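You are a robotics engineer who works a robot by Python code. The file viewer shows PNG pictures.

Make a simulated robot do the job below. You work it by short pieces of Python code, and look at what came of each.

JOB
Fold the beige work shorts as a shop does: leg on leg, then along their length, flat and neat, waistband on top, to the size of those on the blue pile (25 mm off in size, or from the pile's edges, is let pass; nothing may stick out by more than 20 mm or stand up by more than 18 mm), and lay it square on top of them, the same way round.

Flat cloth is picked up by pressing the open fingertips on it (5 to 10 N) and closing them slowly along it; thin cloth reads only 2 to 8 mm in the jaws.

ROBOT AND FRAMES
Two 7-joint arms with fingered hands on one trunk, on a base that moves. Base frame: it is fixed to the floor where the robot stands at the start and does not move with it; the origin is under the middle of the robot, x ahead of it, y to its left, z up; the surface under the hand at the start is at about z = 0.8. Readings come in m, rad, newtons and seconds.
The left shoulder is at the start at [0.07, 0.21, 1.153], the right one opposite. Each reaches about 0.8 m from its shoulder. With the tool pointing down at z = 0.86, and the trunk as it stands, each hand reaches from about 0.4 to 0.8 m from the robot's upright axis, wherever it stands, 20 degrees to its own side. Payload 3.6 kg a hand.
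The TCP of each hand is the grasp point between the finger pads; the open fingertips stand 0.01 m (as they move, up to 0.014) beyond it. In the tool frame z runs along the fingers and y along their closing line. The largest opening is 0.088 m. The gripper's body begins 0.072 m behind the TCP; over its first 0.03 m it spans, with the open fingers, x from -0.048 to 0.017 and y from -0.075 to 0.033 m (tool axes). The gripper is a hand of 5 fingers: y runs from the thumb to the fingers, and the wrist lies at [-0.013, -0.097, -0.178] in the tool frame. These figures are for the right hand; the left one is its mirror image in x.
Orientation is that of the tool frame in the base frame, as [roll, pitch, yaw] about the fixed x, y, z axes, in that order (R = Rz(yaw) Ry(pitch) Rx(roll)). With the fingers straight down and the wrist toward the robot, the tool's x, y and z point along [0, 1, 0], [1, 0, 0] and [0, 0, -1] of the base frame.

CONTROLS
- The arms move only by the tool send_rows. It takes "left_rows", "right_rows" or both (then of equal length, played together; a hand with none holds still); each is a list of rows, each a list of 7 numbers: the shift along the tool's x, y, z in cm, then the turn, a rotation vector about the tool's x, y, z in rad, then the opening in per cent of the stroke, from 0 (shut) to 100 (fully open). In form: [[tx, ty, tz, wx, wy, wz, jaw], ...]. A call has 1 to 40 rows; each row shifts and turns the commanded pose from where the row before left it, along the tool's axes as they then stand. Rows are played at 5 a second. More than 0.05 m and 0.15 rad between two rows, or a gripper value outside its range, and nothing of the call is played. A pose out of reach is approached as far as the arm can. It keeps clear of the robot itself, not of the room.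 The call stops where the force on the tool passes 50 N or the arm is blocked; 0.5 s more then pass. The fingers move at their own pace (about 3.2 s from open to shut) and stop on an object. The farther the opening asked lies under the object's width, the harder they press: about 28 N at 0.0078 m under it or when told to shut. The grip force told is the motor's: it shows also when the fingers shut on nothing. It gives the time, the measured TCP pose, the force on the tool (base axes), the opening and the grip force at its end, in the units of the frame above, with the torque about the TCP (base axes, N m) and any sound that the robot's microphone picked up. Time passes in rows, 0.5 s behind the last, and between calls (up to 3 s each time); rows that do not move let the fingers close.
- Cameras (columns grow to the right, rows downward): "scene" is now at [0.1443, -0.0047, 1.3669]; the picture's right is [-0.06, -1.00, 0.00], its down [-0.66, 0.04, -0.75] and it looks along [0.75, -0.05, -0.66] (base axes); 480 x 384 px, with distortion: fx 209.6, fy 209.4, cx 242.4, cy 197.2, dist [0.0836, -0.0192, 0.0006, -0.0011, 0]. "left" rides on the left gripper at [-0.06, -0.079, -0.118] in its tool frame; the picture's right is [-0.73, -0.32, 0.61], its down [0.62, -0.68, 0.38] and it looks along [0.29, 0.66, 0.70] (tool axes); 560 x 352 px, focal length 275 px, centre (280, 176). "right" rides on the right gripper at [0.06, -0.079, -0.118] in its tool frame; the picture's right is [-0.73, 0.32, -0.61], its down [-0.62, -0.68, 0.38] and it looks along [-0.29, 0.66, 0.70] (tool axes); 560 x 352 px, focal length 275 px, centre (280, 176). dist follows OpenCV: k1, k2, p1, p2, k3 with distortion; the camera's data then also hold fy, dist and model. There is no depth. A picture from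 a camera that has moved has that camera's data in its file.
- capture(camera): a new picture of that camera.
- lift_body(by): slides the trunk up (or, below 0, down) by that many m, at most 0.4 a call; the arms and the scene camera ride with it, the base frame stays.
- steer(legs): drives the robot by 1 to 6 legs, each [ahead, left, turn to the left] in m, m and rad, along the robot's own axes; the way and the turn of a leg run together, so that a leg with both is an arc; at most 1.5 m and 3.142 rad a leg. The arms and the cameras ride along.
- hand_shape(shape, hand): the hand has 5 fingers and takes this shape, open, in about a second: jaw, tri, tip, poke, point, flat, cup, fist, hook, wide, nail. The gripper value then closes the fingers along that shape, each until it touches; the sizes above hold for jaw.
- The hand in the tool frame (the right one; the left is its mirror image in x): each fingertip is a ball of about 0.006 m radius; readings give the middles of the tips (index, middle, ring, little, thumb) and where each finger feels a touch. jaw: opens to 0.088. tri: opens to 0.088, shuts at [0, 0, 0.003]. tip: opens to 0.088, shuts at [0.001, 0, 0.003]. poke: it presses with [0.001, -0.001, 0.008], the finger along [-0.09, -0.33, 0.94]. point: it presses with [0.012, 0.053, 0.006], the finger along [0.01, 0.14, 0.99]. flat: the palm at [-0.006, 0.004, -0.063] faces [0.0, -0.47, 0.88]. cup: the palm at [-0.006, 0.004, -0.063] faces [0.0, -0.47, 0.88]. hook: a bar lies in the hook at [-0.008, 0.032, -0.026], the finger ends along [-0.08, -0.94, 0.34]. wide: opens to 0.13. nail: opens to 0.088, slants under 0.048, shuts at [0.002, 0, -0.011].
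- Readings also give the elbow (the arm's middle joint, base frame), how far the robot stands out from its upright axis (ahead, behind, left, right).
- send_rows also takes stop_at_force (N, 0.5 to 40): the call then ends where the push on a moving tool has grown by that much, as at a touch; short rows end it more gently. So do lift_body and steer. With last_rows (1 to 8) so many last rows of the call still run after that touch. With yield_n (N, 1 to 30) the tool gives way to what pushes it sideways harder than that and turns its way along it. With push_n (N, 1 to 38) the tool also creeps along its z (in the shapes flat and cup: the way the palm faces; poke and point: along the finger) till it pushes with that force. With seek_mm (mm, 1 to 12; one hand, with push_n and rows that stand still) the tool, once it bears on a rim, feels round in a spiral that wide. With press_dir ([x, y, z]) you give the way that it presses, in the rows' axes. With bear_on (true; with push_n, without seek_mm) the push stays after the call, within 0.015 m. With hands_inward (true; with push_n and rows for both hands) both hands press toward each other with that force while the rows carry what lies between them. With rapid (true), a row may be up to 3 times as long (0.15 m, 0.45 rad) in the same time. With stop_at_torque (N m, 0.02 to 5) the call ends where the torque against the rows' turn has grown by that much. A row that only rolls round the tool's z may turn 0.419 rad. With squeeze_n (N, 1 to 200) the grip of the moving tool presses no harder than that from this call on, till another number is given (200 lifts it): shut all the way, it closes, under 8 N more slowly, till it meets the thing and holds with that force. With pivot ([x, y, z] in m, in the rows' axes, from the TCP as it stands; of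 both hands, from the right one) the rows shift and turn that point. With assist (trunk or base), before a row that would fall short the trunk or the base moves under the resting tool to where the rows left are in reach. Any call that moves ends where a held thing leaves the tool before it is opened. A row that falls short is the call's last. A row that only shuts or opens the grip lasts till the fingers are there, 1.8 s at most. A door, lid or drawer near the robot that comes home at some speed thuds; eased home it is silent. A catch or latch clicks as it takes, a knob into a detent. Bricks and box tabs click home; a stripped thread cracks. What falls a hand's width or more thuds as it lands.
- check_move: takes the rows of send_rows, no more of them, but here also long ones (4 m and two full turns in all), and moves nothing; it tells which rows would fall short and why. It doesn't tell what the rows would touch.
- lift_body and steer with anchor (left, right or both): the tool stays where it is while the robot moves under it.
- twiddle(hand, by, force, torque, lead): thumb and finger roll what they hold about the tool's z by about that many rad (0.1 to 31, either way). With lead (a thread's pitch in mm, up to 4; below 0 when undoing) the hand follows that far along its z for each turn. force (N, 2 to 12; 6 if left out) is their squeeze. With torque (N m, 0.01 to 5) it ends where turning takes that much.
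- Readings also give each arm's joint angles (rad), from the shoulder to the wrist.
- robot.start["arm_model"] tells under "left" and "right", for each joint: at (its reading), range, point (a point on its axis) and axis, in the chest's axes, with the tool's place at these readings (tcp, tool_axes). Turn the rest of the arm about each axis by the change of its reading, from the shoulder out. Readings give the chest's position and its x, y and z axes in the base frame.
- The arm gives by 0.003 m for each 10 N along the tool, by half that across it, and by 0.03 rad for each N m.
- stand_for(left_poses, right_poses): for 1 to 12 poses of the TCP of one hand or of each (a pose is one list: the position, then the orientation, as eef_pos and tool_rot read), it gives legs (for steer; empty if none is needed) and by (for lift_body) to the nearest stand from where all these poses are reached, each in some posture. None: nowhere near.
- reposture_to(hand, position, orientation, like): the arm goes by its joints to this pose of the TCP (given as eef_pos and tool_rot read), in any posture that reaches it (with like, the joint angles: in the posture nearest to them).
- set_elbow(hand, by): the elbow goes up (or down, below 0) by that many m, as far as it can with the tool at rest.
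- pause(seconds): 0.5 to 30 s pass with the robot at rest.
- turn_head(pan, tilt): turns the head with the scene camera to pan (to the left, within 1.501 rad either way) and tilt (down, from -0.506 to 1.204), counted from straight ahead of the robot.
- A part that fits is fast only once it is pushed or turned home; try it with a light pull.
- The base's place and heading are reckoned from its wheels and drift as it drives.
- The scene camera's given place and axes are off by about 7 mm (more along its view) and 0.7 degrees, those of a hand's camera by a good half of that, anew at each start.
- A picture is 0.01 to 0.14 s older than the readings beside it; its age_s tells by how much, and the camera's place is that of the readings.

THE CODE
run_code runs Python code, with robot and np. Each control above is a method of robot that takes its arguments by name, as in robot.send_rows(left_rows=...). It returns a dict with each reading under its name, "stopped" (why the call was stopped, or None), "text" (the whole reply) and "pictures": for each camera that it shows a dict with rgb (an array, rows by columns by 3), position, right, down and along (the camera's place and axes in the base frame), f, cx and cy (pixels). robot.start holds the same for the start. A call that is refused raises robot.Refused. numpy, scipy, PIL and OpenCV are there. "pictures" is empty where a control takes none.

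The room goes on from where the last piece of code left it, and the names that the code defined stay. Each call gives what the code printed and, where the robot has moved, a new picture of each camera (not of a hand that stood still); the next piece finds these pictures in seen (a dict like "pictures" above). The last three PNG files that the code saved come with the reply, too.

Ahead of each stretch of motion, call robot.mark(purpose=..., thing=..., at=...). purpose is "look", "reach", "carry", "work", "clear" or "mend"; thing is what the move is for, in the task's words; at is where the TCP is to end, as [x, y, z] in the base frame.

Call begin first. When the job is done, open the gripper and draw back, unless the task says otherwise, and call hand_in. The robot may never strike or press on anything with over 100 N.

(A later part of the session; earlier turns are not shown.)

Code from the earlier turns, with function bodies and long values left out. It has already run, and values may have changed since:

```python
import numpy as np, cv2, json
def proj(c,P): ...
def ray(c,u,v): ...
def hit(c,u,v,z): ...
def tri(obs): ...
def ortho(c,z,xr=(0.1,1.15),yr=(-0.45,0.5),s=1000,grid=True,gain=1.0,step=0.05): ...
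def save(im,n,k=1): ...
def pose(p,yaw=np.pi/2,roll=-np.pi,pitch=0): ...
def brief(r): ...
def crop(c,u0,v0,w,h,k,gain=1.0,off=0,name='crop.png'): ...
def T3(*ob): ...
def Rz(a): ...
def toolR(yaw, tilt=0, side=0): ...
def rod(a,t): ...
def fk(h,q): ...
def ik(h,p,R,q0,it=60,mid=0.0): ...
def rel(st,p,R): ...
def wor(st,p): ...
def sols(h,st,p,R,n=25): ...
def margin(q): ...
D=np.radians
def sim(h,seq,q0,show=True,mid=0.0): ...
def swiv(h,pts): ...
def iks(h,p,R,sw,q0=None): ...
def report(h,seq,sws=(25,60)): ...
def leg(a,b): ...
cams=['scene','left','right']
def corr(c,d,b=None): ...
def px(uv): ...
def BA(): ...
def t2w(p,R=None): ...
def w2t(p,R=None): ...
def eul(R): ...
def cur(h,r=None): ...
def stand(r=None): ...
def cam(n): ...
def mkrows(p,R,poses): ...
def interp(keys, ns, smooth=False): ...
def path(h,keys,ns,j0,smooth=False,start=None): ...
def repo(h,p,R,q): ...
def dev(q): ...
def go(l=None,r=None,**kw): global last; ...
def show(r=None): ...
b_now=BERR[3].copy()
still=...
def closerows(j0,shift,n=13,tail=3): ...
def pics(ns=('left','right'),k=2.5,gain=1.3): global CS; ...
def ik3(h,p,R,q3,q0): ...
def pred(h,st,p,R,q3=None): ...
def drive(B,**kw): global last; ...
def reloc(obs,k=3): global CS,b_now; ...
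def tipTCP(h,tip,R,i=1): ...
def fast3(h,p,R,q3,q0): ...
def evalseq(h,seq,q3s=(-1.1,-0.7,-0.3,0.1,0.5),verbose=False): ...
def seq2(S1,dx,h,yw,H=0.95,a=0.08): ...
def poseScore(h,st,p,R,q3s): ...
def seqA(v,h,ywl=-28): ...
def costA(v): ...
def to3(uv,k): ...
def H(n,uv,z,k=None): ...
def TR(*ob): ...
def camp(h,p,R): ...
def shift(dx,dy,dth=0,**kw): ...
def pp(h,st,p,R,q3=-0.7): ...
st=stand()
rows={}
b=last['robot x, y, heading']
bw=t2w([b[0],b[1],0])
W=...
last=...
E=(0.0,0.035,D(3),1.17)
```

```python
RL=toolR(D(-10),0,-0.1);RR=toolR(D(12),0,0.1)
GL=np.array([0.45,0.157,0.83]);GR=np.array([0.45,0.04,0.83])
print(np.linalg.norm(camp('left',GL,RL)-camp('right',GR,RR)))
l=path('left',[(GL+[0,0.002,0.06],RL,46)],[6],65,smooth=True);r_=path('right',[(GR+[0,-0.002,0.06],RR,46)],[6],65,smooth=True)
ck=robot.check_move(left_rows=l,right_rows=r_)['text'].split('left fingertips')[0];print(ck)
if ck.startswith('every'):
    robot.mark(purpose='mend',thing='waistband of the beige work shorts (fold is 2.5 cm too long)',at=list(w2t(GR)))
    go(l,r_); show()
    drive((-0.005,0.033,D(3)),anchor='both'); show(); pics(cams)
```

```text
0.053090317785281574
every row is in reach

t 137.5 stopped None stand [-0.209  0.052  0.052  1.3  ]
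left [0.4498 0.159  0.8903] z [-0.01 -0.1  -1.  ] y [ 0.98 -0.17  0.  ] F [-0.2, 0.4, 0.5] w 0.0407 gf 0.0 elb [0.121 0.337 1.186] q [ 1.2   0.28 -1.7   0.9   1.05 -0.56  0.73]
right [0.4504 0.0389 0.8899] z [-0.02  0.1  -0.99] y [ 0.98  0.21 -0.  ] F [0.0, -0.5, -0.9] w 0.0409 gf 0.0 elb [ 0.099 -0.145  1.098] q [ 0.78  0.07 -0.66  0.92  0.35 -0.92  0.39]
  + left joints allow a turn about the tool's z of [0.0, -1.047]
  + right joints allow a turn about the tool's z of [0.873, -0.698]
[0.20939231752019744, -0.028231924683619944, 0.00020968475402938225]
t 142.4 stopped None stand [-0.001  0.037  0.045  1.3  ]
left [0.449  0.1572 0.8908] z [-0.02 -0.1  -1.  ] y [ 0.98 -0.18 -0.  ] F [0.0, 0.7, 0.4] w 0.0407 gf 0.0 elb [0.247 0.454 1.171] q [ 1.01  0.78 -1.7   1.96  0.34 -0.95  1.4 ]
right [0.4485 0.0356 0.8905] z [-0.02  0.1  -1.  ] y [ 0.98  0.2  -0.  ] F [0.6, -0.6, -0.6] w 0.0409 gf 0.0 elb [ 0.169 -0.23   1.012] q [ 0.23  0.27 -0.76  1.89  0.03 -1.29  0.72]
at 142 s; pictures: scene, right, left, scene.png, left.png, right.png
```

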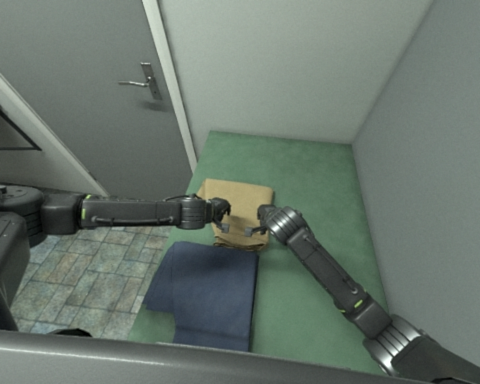

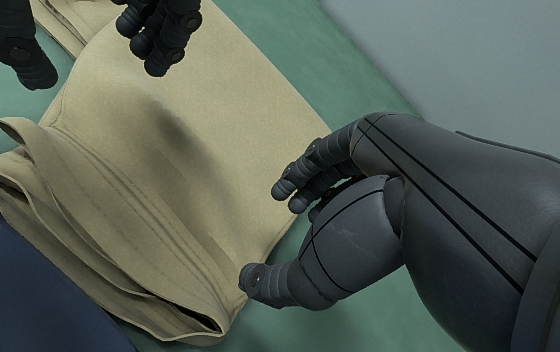

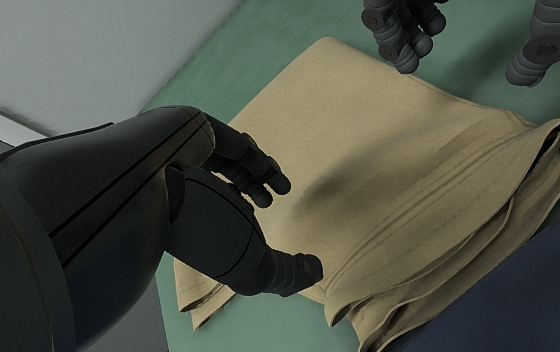

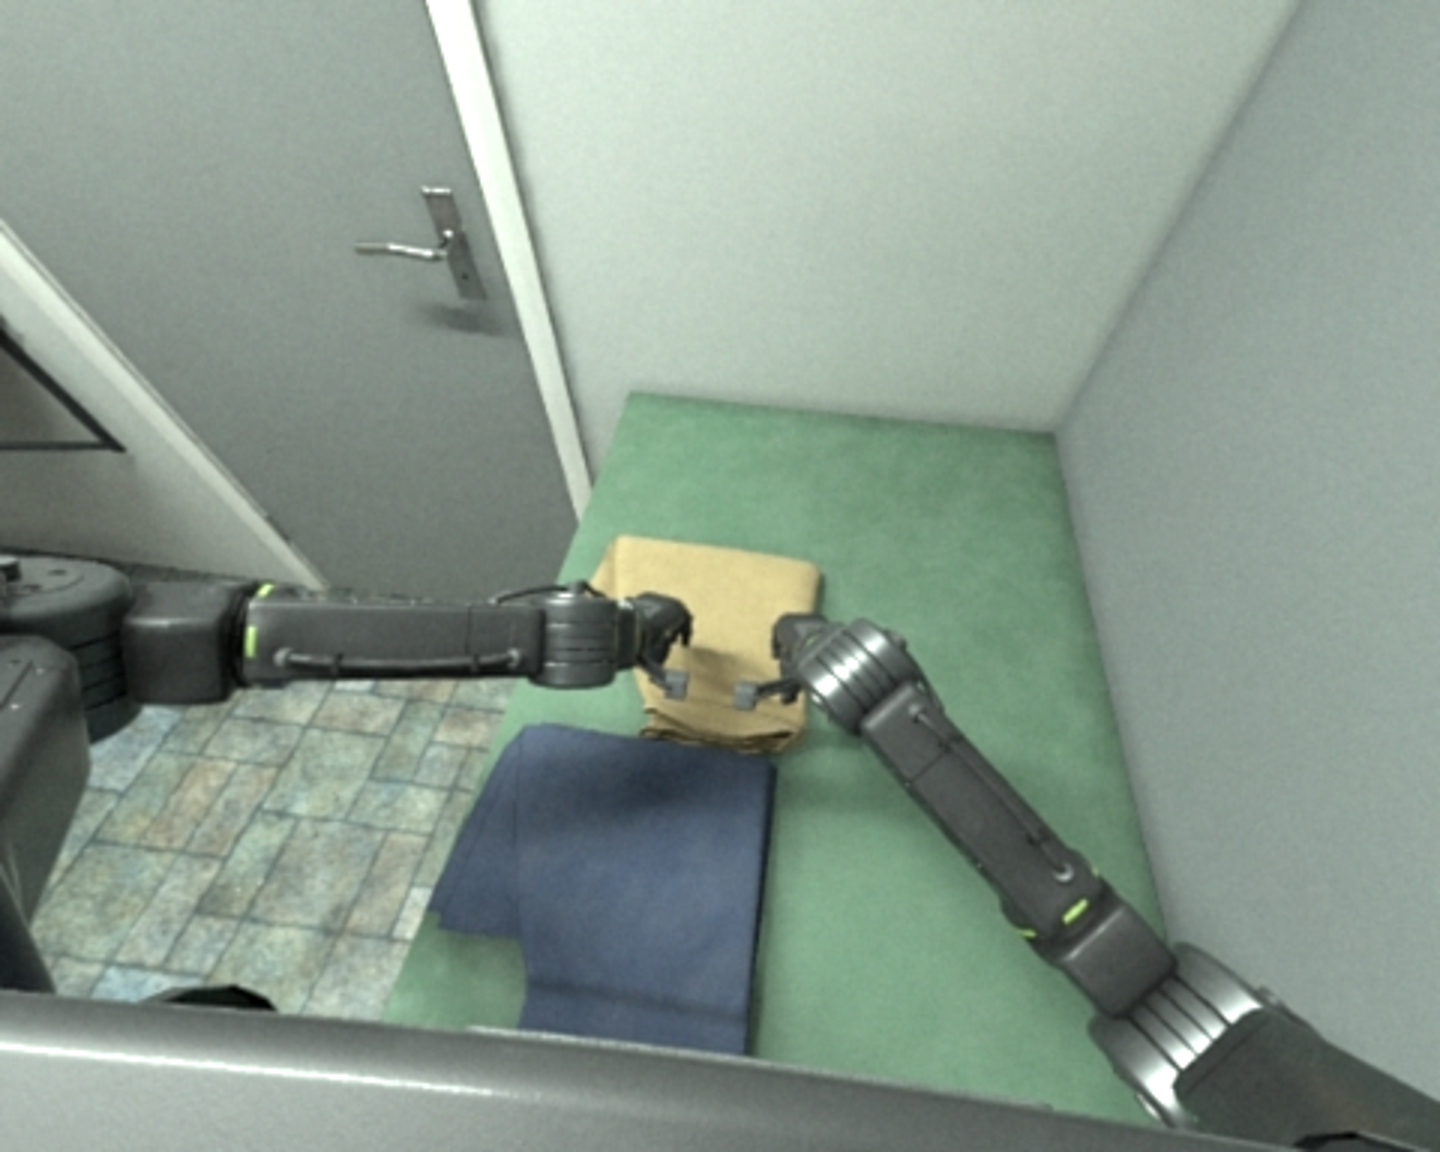

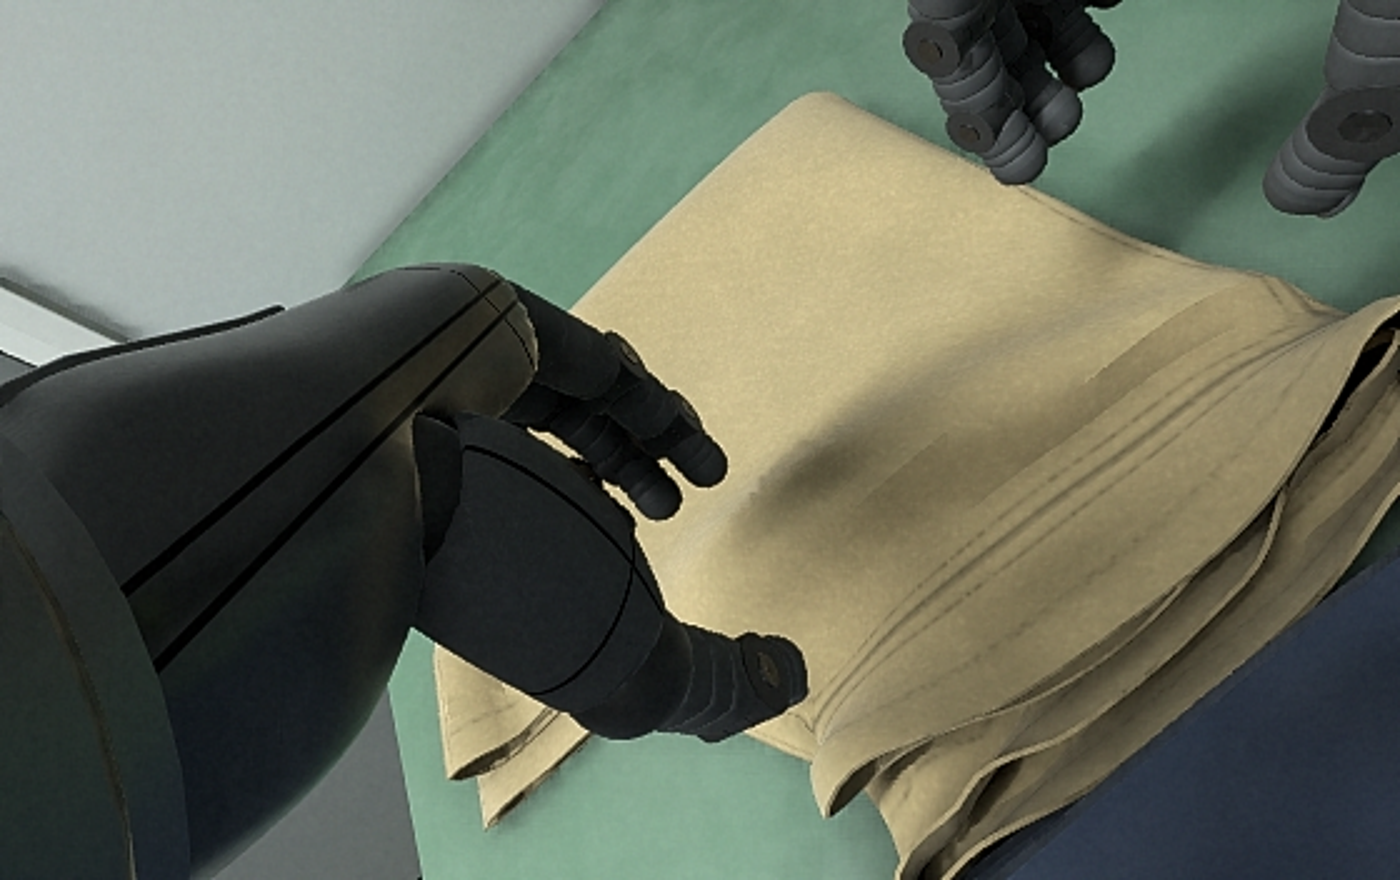

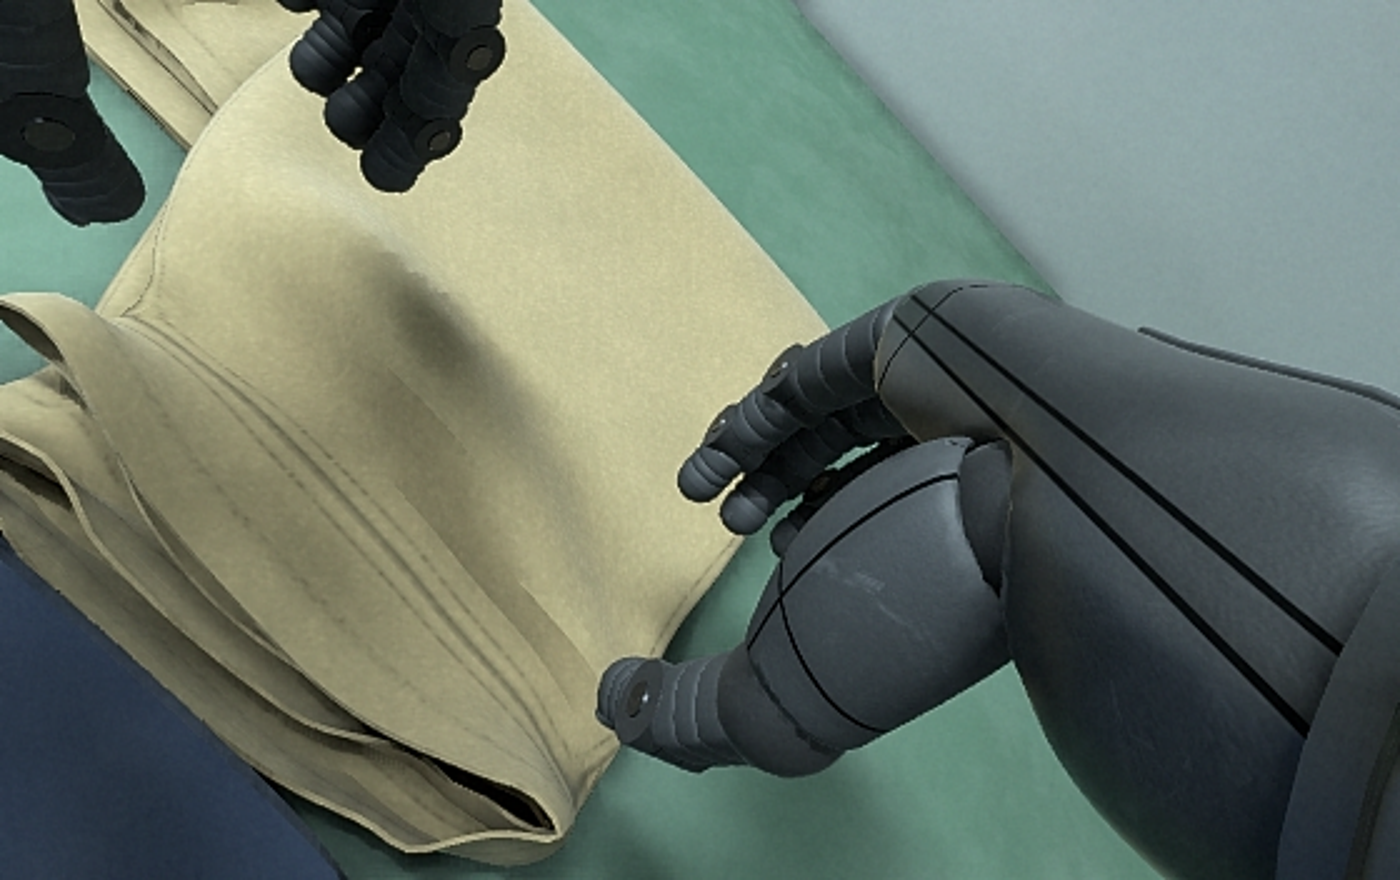

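```python
reloc([('tFR','scene',(1055,434)),('tFL','scene',(631,392)),('pFR','scene',(770,760)),('pFL','scene',(524,728)),('pH1','scene',(427,907))])
show()
print('hem',H('left',(486,828),0.803),'band seam',H('right',(380,510),0.815),H('left',(1060,500),0.815))
print('fold',H('left',(585,297),.829),H('left',(700,185),.829),H('right',(535,5),.829),H('right',(825,325),.829))
GL=np.array([0.451,0.157,0.819]);GR=np.array([0.451,0.042,0.819])
l=path('left',[(GL+[0.004,0,0.025],RL,46),(GL,RL,46)],[3,3],46);r_=path('right',[(GR+[0.004,0,0.025],RR,46),(GR,RR,46)],[3,3],46)
go(l,r_); go(still(8,46),still(8,46),push_n=8); show(); pics()
```

```text
reloc [ 0.0049 -0.0049  0.0076] res [-0.4  0.1  0.   0.  -0.5  0.4  0.5 -0.9  0.2  0.3] b [0.0168 0.0017 0.0278]
t 142.4 stopped None stand [0.003 0.032 0.053 1.3  ]
left [0.4527 0.1557 0.8908] z [-0.02 -0.1  -1.  ] y [ 0.98 -0.17 -0.  ] F [0.0, 0.7, 0.4] w 0.0407 gf 0.0 elb [0.248 0.451 1.171] q [ 1.01  0.78 -1.7   1.96  0.34 -0.95  1.4 ]
right [0.4532 0.0341 0.8905] z [-0.02  0.1  -1.  ] y [ 0.98  0.21 -0.  ] F [0.6, -0.6, -0.6] w 0.0409 gf 0.0 elb [ 0.175 -0.234  1.012] q [ 0.23  0.27 -0.76  1.89  0.03 -1.29  0.72]
hem [0.4958 0.3097 0.803 ] band seam [0.4473 0.0984 0.815 ] [0.4401 0.0847 0.815 ]
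fold [0.6619 0.1506 0.829 ] [0.6587 0.0738 0.829 ] [0.6644 0.2379 0.829 ] [0.6567 0.035  0.829 ]
t 147.3 stopped None stand [0.002 0.031 0.053 1.3  ]
left [0.4518 0.156  0.8148] z [-0.02 -0.1  -1.  ] y [ 0.98 -0.17 -0.  ] F [0.5, 1.5, 5.7] w 0.0398 gf 0.1 elb [0.242 0.428 1.133] q [ 0.87  0.7  -1.71  1.72  0.19 -0.8   1.45]
right [0.4507 0.0422 0.814 ] z [-0.02  0.1  -1.  ] y [ 0.98  0.21 -0.  ] F [0.0, -2.5, 9.1] w 0.0409 gf 0.0 elb [ 0.161 -0.22   1.006] q [ 0.19  0.23 -0.79  1.64 -0.05 -1.05  0.76]
  + left_mean force [0.18, 1.36, 4.74]
  + right_mean force [0.15, -1.56, 5.87]
  + left joints allow a turn about the tool's z of [5.934, -2.094]
  + right joints allow a turn about the tool's z of [0.698, -2.618]
at 148 s; pictures: scene, right, left, left.png, right.png
```

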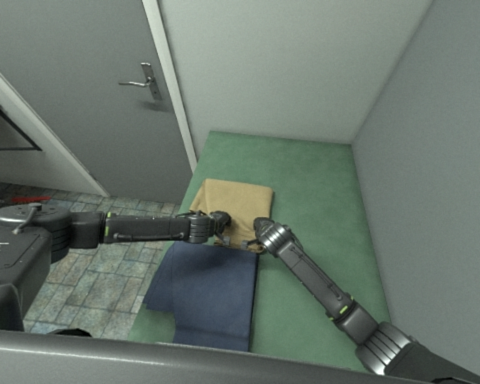

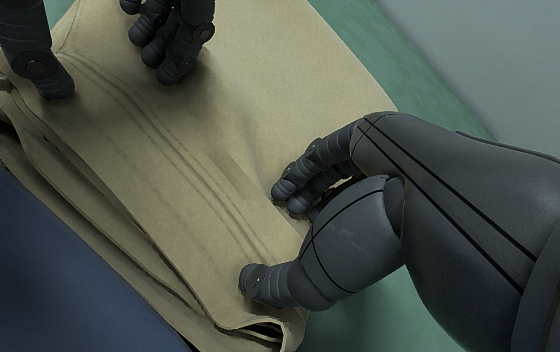

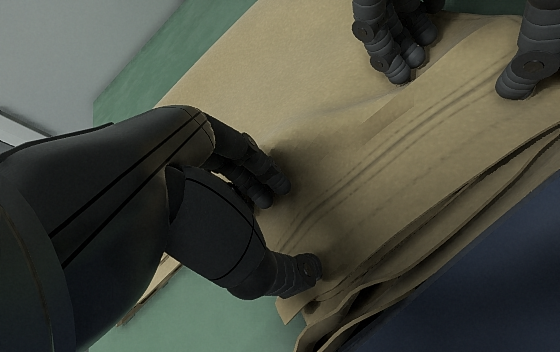

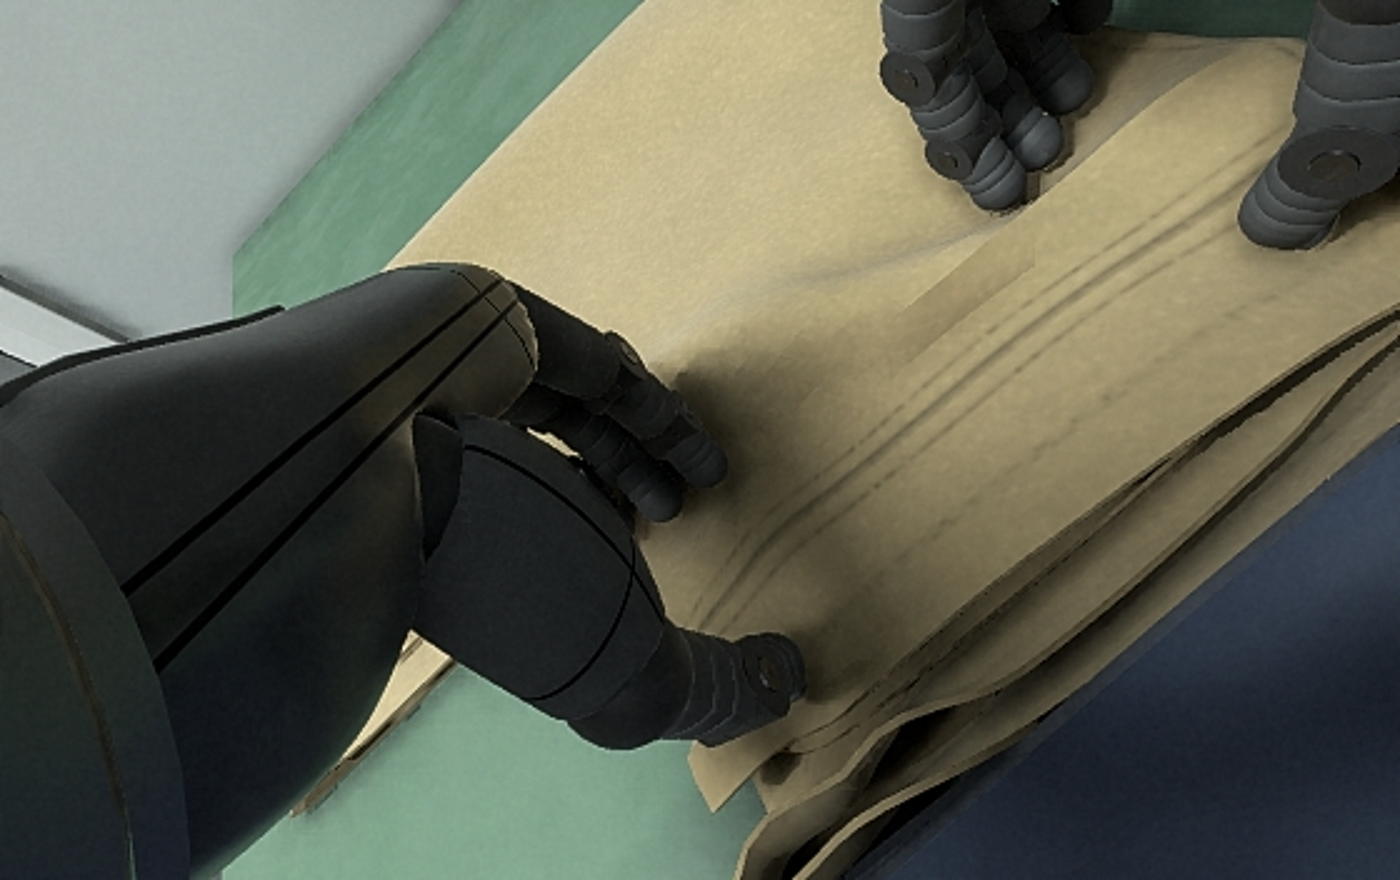

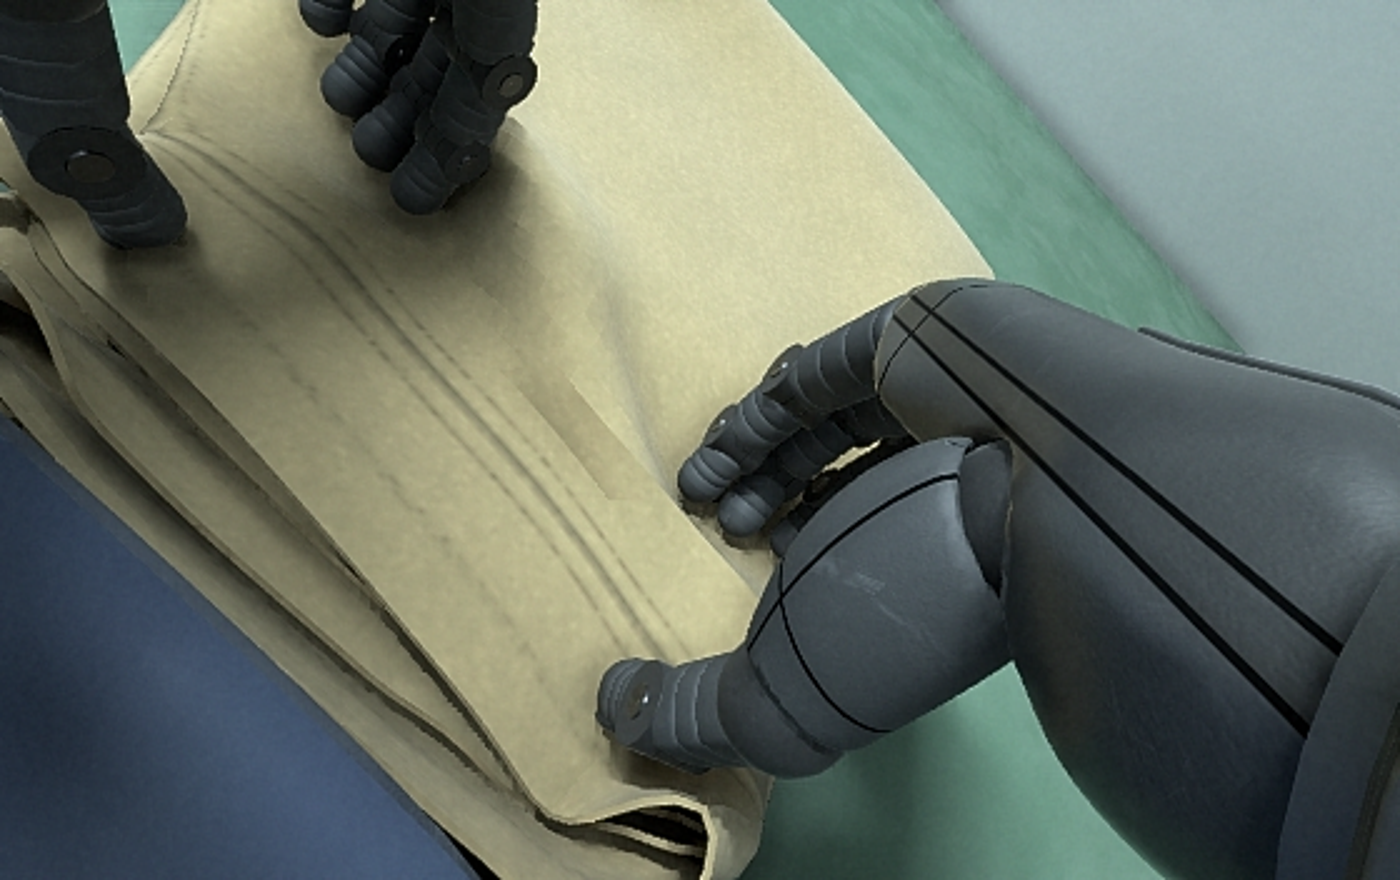

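```python
def dens(pl,n=30):
    pl=np.array(pl,float); return np.vstack([np.linspace(a,b,n,endpoint=False) for a,b in zip(pl[:-1],pl[1:])]+[pl[-1:]])
def curve(a,pa,b,pb,zr=(0.80,0.87),show_=True):
    B=dens(pb); out=[]
    for uv in pa:
        zs=np.arange(zr[0],zr[1],0.0005); k=3 if b=='scene' else 2.5
        P=np.array([H(a,uv,z) for z in zs]); q=(proj(CS[b],P)+.5)*k-.5
        d=np.linalg.norm(q[:,None]-B[None],axis=2).min(1); i=d.argmin()
        out.append(P[i])
        if show_: print('   ',uv,np.round(P[i],3),'d %.0f'%d[i],'amb',np.round(zs[d<d[i]+5][[0,-1]],3))
    return np.array(out)
print('L1');curve('left',[(715,808),(790,750),(860,690),(1000,575),(1150,468),(1280,385),(1400,305)],'right',[(0,150),(35,215),(80,275),(200,410),(360,580),(480,730),(545,815),(640,810),(705,815)])
print('L3');curve('left',[(762,820),(820,790),(920,715),(1000,692),(1120,610),(1250,500),(1350,390)],'right',[(0,265),(50,345),(75,410),(170,510),(300,620),(400,700),(490,775)])
for z in [0.81,0.82,0.83]: print(z,[np.round(H('left',uv,z),3) for uv in [(715,808),(745,870),(797,875),(930,785),(1030,735),(1400,425)]])
```

```text
L1
    (715, 808) [0.416 0.189 0.8  ] d 22 amb [0.8   0.804]
    (790, 750) [0.414 0.169 0.802] d 1 amb [0.8   0.814]
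    (860, 690) [0.402 0.145 0.832] d 1 amb [0.823 0.84 ]
    (1000, 575) [0.392 0.12  0.857] d 0 amb [0.849 0.864]
    (1150, 468) [0.396 0.096 0.841] d 0 amb [0.822 0.856]
    (1280, 385) [0.399 0.069 0.82 ] d 0 amb [0.807 0.83 ]
    (1400, 305) [0.397 0.05  0.82 ] d 0 amb [0.809 0.829]
L3
    (762, 820) [0.408 0.182 0.8  ] d 71 amb [0.8   0.802]
    (820, 790) [0.405 0.168 0.801] d 0 amb [0.8   0.803]
    (920, 715) [0.394 0.14  0.832] d 0 amb [0.827 0.836]
    (1000, 692) [0.392 0.13  0.824] d 0 amb [0.821 0.827]
    (1120, 610) [0.39  0.11  0.823] d 2 amb [0.8   0.839]
    (1250, 500) [0.382 0.099 0.857] d 5 amb [0.83  0.865]
    (1350, 390) [0.388 0.075 0.839] d 0 amb [0.812 0.853]
0.81 [array([0.412, 0.185, 0.81 ]), array([0.4  , 0.185, 0.81 ]), array([0.394, 0.177, 0.81 ]), array([0.392, 0.149, 0.81 ]), array([0.388, 0.132, 0.81 ]), array([0.387, 0.061, 0.81 ])]
0.82 [array([0.408, 0.18 , 0.82 ]), array([0.398, 0.18 , 0.82 ]), array([0.392, 0.173, 0.82 ]), array([0.389, 0.147, 0.82 ]), array([0.386, 0.131, 0.82 ]), array([0.385, 0.066, 0.82 ])]
0.83 [array([0.404, 0.176, 0.83 ]), array([0.395, 0.176, 0.83 ]), array([0.39 , 0.169, 0.83 ]), array([0.387, 0.146, 0.83 ]), array([0.384, 0.131, 0.83 ]), array([0.384, 0.071, 0.83 ])]
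at 148 s; pictures: none, as the robot has not moved
```

```python
show()
pics()
```

```text
t 147.3 stopped None stand [0.002 0.031 0.053 1.3  ]
left [0.4518 0.156  0.8148] z [-0.02 -0.1  -1.  ] y [ 0.98 -0.17 -0.  ] F [0.5, 1.5, 5.7] w 0.0398 gf 0.1 elb [0.242 0.428 1.133] q [ 0.87  0.7  -1.71  1.72  0.19 -0.8   1.45]
right [0.4507 0.0422 0.814 ] z [-0.02  0.1  -1.  ] y [ 0.98  0.21 -0.  ] F [0.0, -2.5, 9.1] w 0.0409 gf 0.0 elb [ 0.161 -0.22   1.006] q [ 0.19  0.23 -0.79  1.64 -0.05 -1.05  0.76]
  + left_mean force [0.18, 1.36, 4.74]
  + right_mean force [0.15, -1.56, 5.87]
  + left joints allow a turn about the tool's z of [5.934, -2.094]
  + right joints allow a turn about the tool's z of [0.698, -2.618]
at 148 s; pictures: left.png, right.png
```

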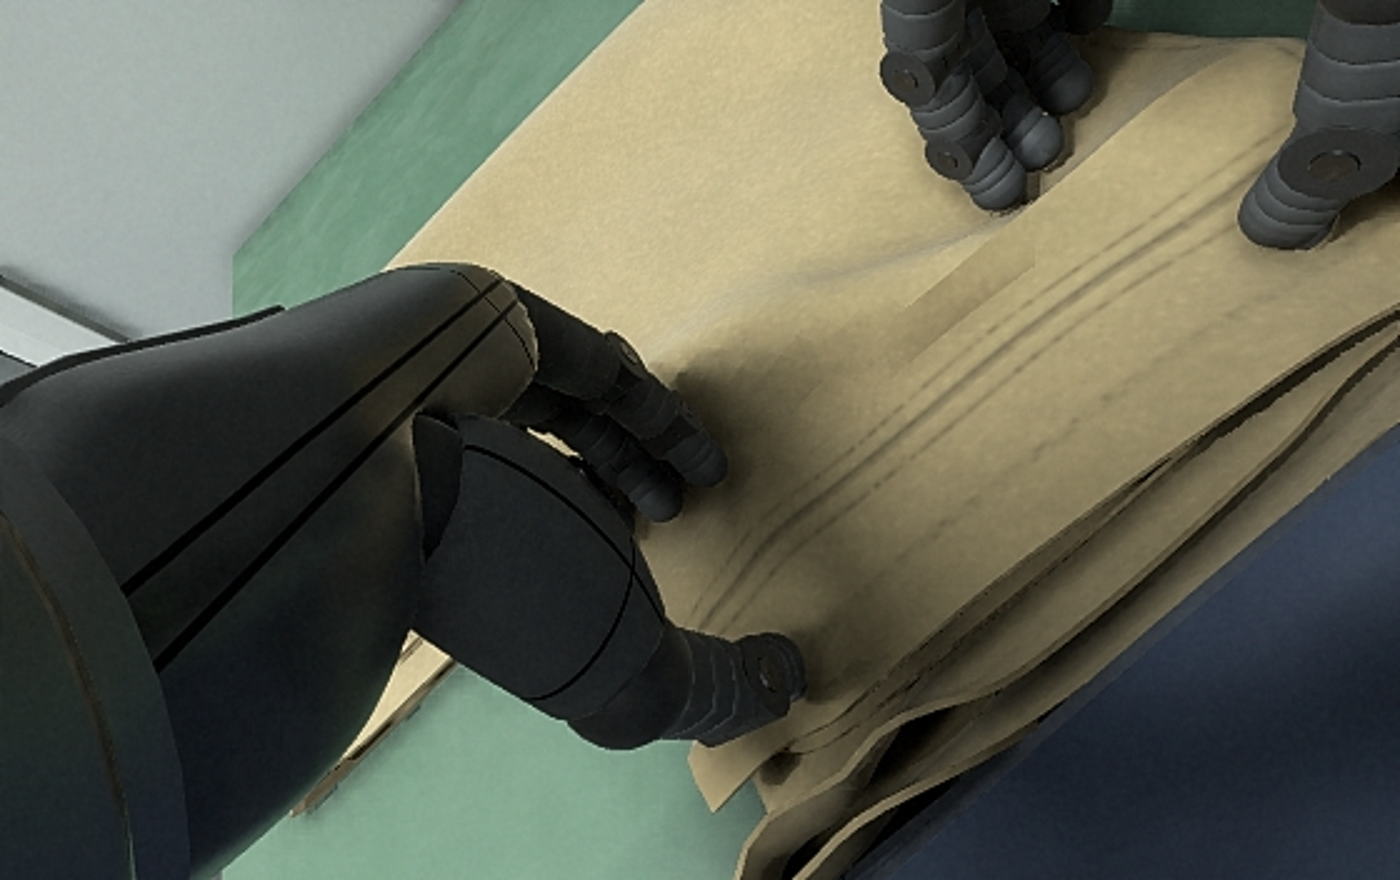

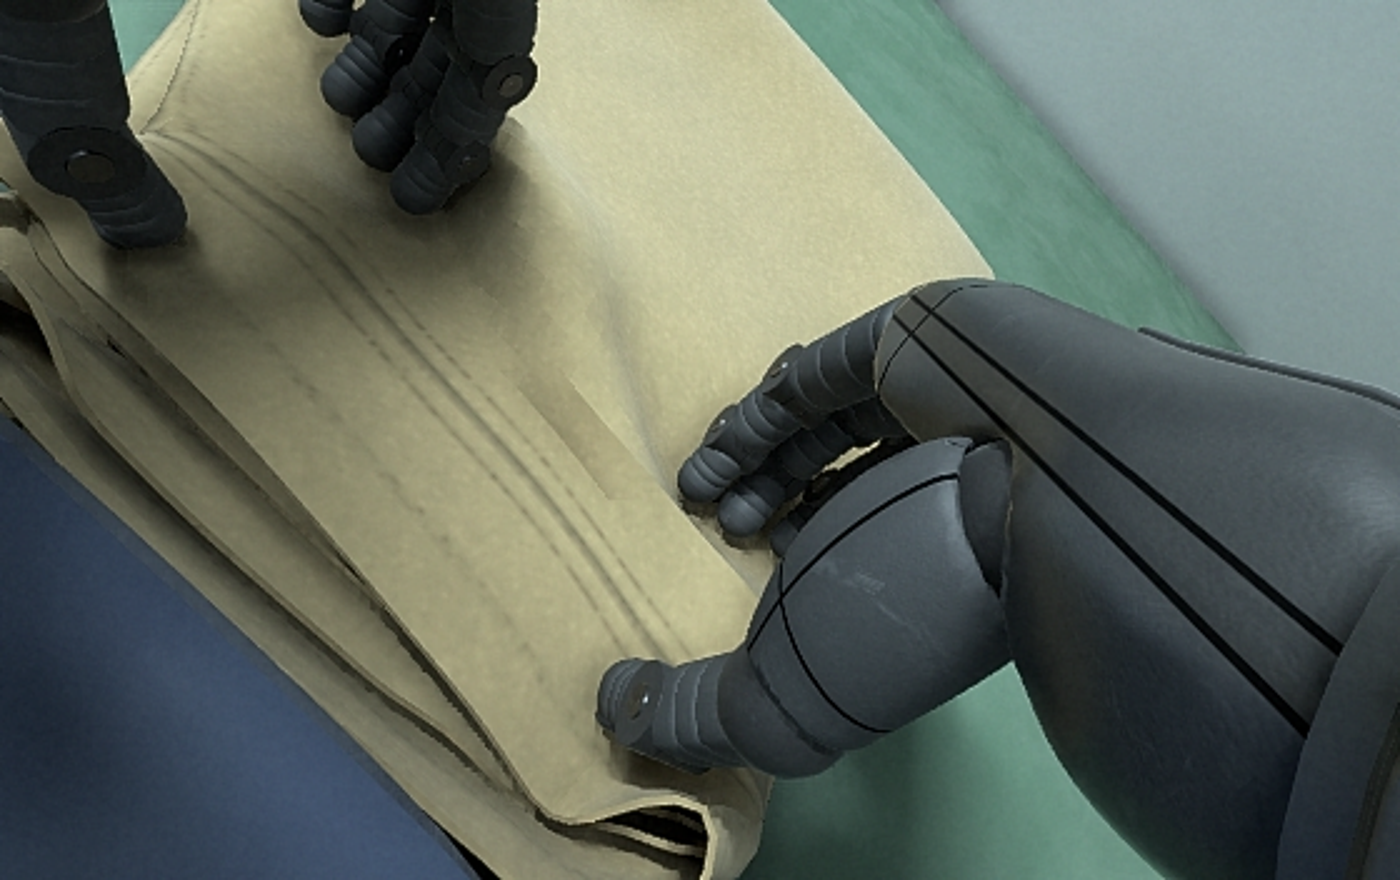

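```python
robot.mark(purpose='mend',thing='waistband of the beige shorts',at=list(w2t([0.46,0.042,0.81])))
rows=still(2,46)+closerows(46,-0.010,12)
go(rows,rows,push_n=8); show(); pics(('left','right','scene'))
```

```text
t 153.6 stopped None stand [0.001 0.031 0.053 1.3  ]
left [0.4621 0.1531 0.8127] z [-0.01 -0.1  -1.  ] y [ 0.98 -0.18  0.  ] F [0.3, -0.6, 8.5] w 0.0043 gf 27.8 elb [0.246 0.422 1.132] q [ 0.88  0.67 -1.7   1.68  0.21 -0.78  1.43]
right [0.4595 0.0452 0.8136] z [-0.02  0.1  -0.99] y [0.98 0.21 0.  ] F [-2.1, 1.0, 8.6] w 0.0061 gf 28.2 elb [ 0.168 -0.215  1.007] q [ 0.21  0.21 -0.79  1.61 -0.04 -1.04  0.74]
  + left_mean force [0.77, -0.53, 8.88]
  + right_mean force [-1.81, 0.99, 8.52]
  + left joints allow a turn about the tool's z of [2.618, -2.443]
  + right joints allow a turn about the tool's z of [0.698, -2.443]
at 154 s; pictures: scene, right, left, left.png, right.png, scene.png
```

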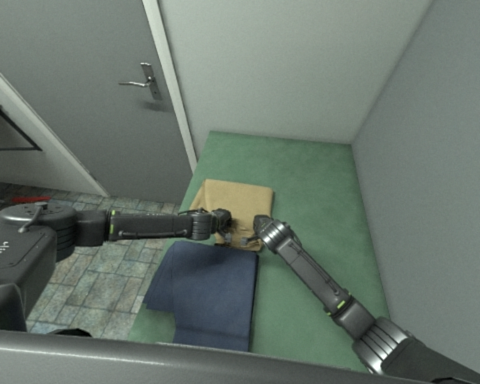

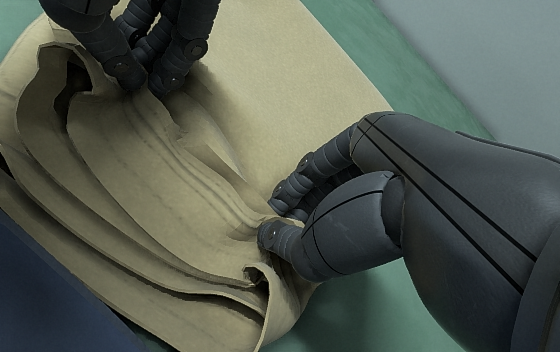

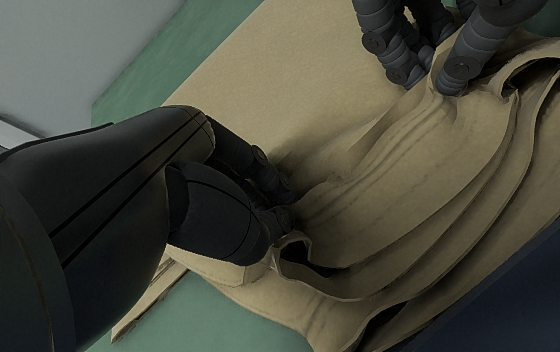

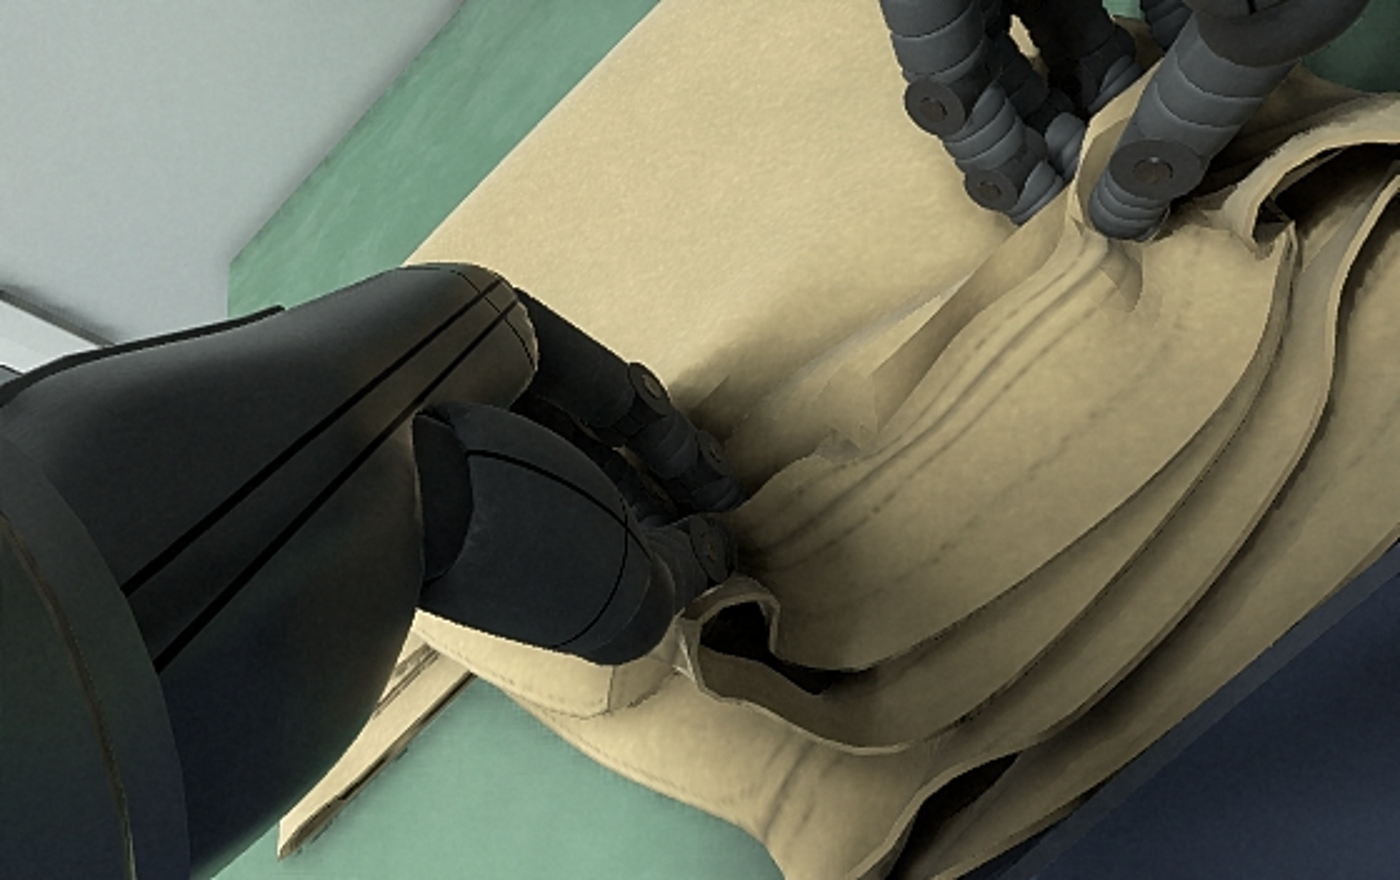

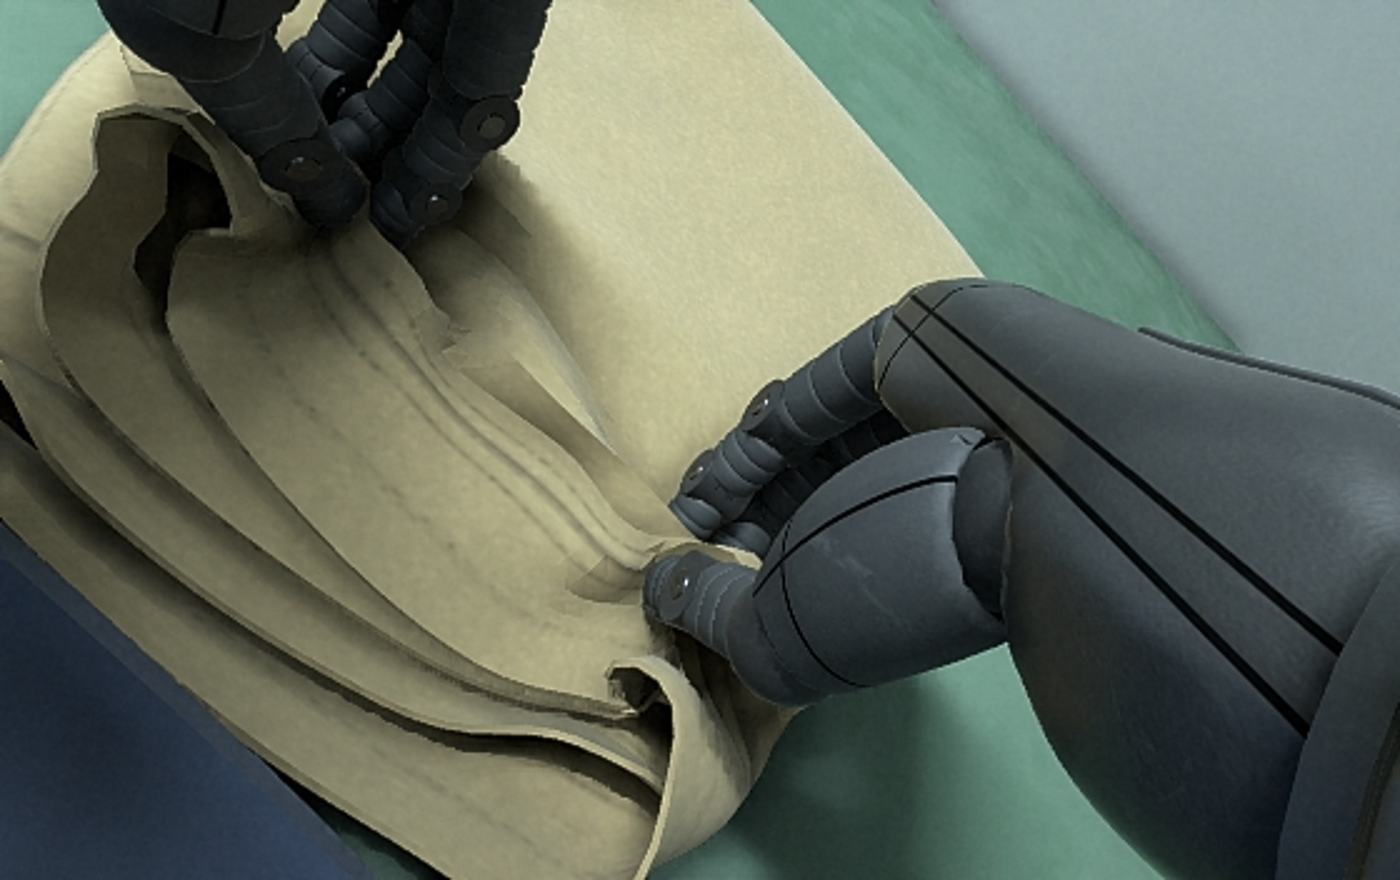

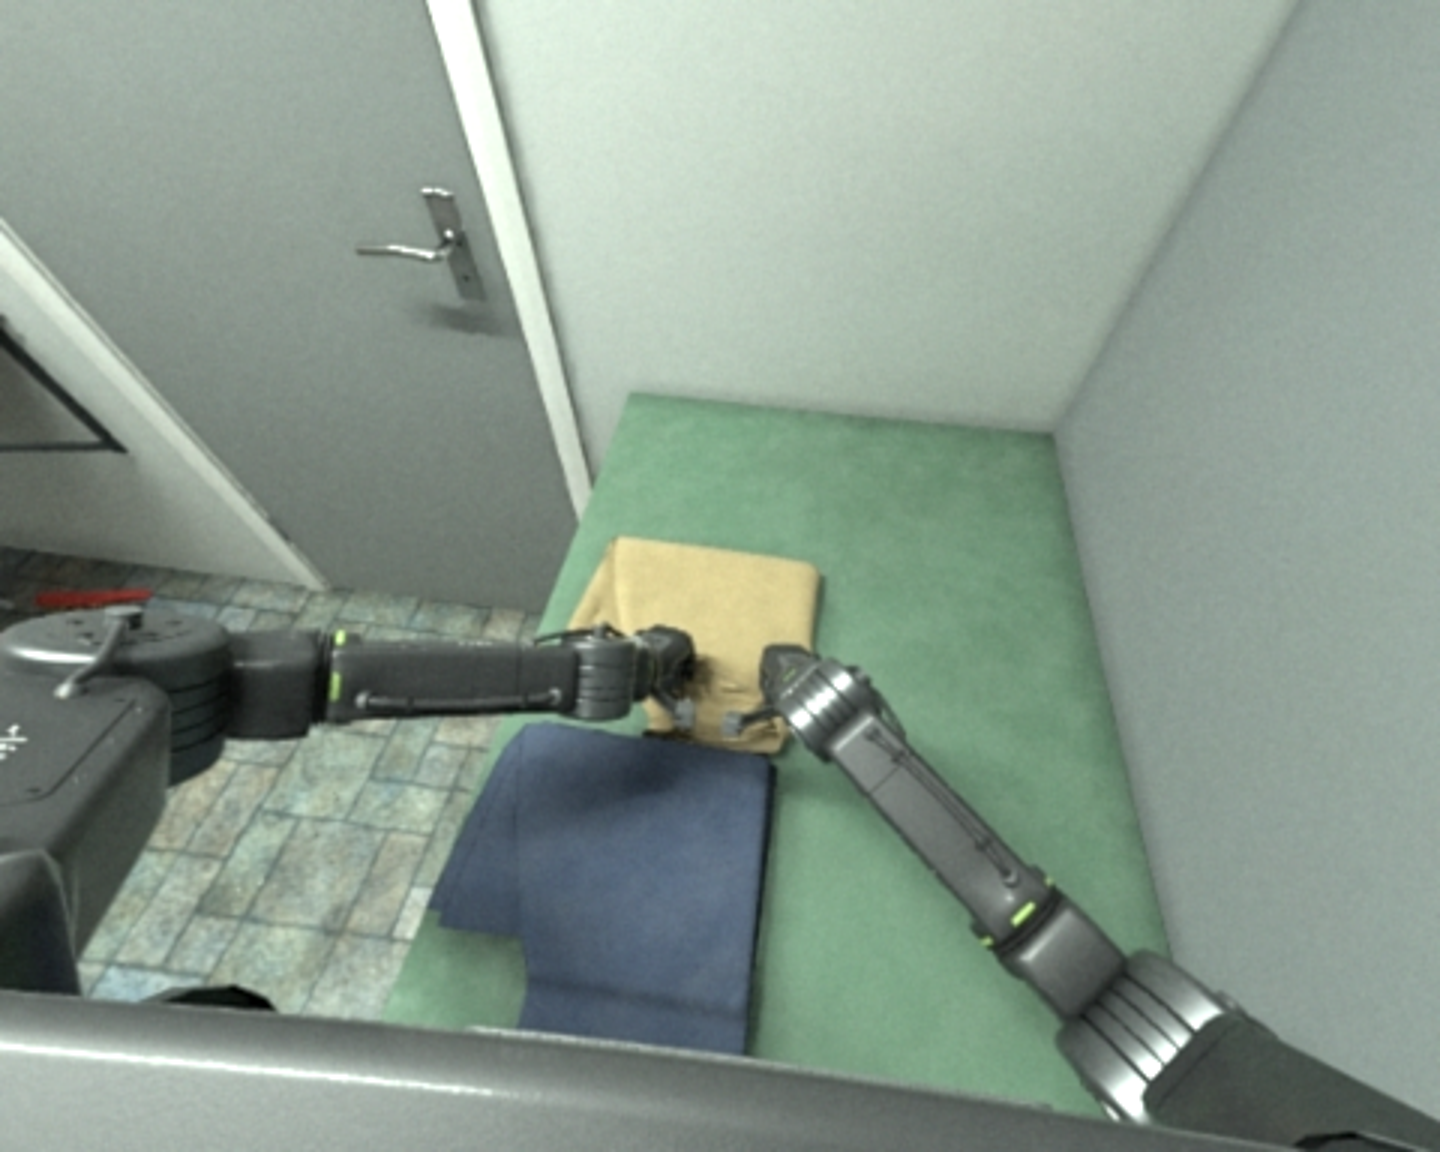

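```python
pl,Rl=cur('left'); pr,Rr=cur('right')
RL=toolR(D(-10),0.05,-0.1); RR=toolR(D(12),0.05,0.1)
robot.mark(purpose='mend',thing='waistband of the beige shorts',at=list(w2t([0.495,0.045,0.865])))
l=path('left',[(np.array([0.497,0.153,0.865]),RL,0)],[6],0)
r=path('right',[(np.array([0.495,0.045,0.865]),RR,0)],[6],0)
go(l,r); show(); pics(('left','right','scene'))
```

```text
t 155.7 stopped None stand [0.004 0.032 0.053 1.3  ]
left [0.4969 0.1541 0.8613] z [ 0.02 -0.1  -0.99] y [ 0.98 -0.17  0.04] F [0.4, 0.9, 0.1] w 0.0023 gf 27.8 elb [0.258 0.429 1.153] q [ 0.97  0.69 -1.66  1.73  0.3  -0.82  1.37]
right [0.4954 0.0447 0.8612] z [ 0.02  0.1  -0.99] y [0.98 0.2  0.04] F [-0.5, -0.7, -1.0] w 0.0043 gf 28.0 elb [ 0.191 -0.214  1.014] q [ 0.29  0.21 -0.76  1.66  0.   -1.12  0.7 ]
  + left joints allow a turn about the tool's z of [2.618, -2.443]
  + right joints allow a turn about the tool's z of [0.524, -2.443]
at 156 s; pictures: scene, right, left, left.png, right.png, scene.png
```

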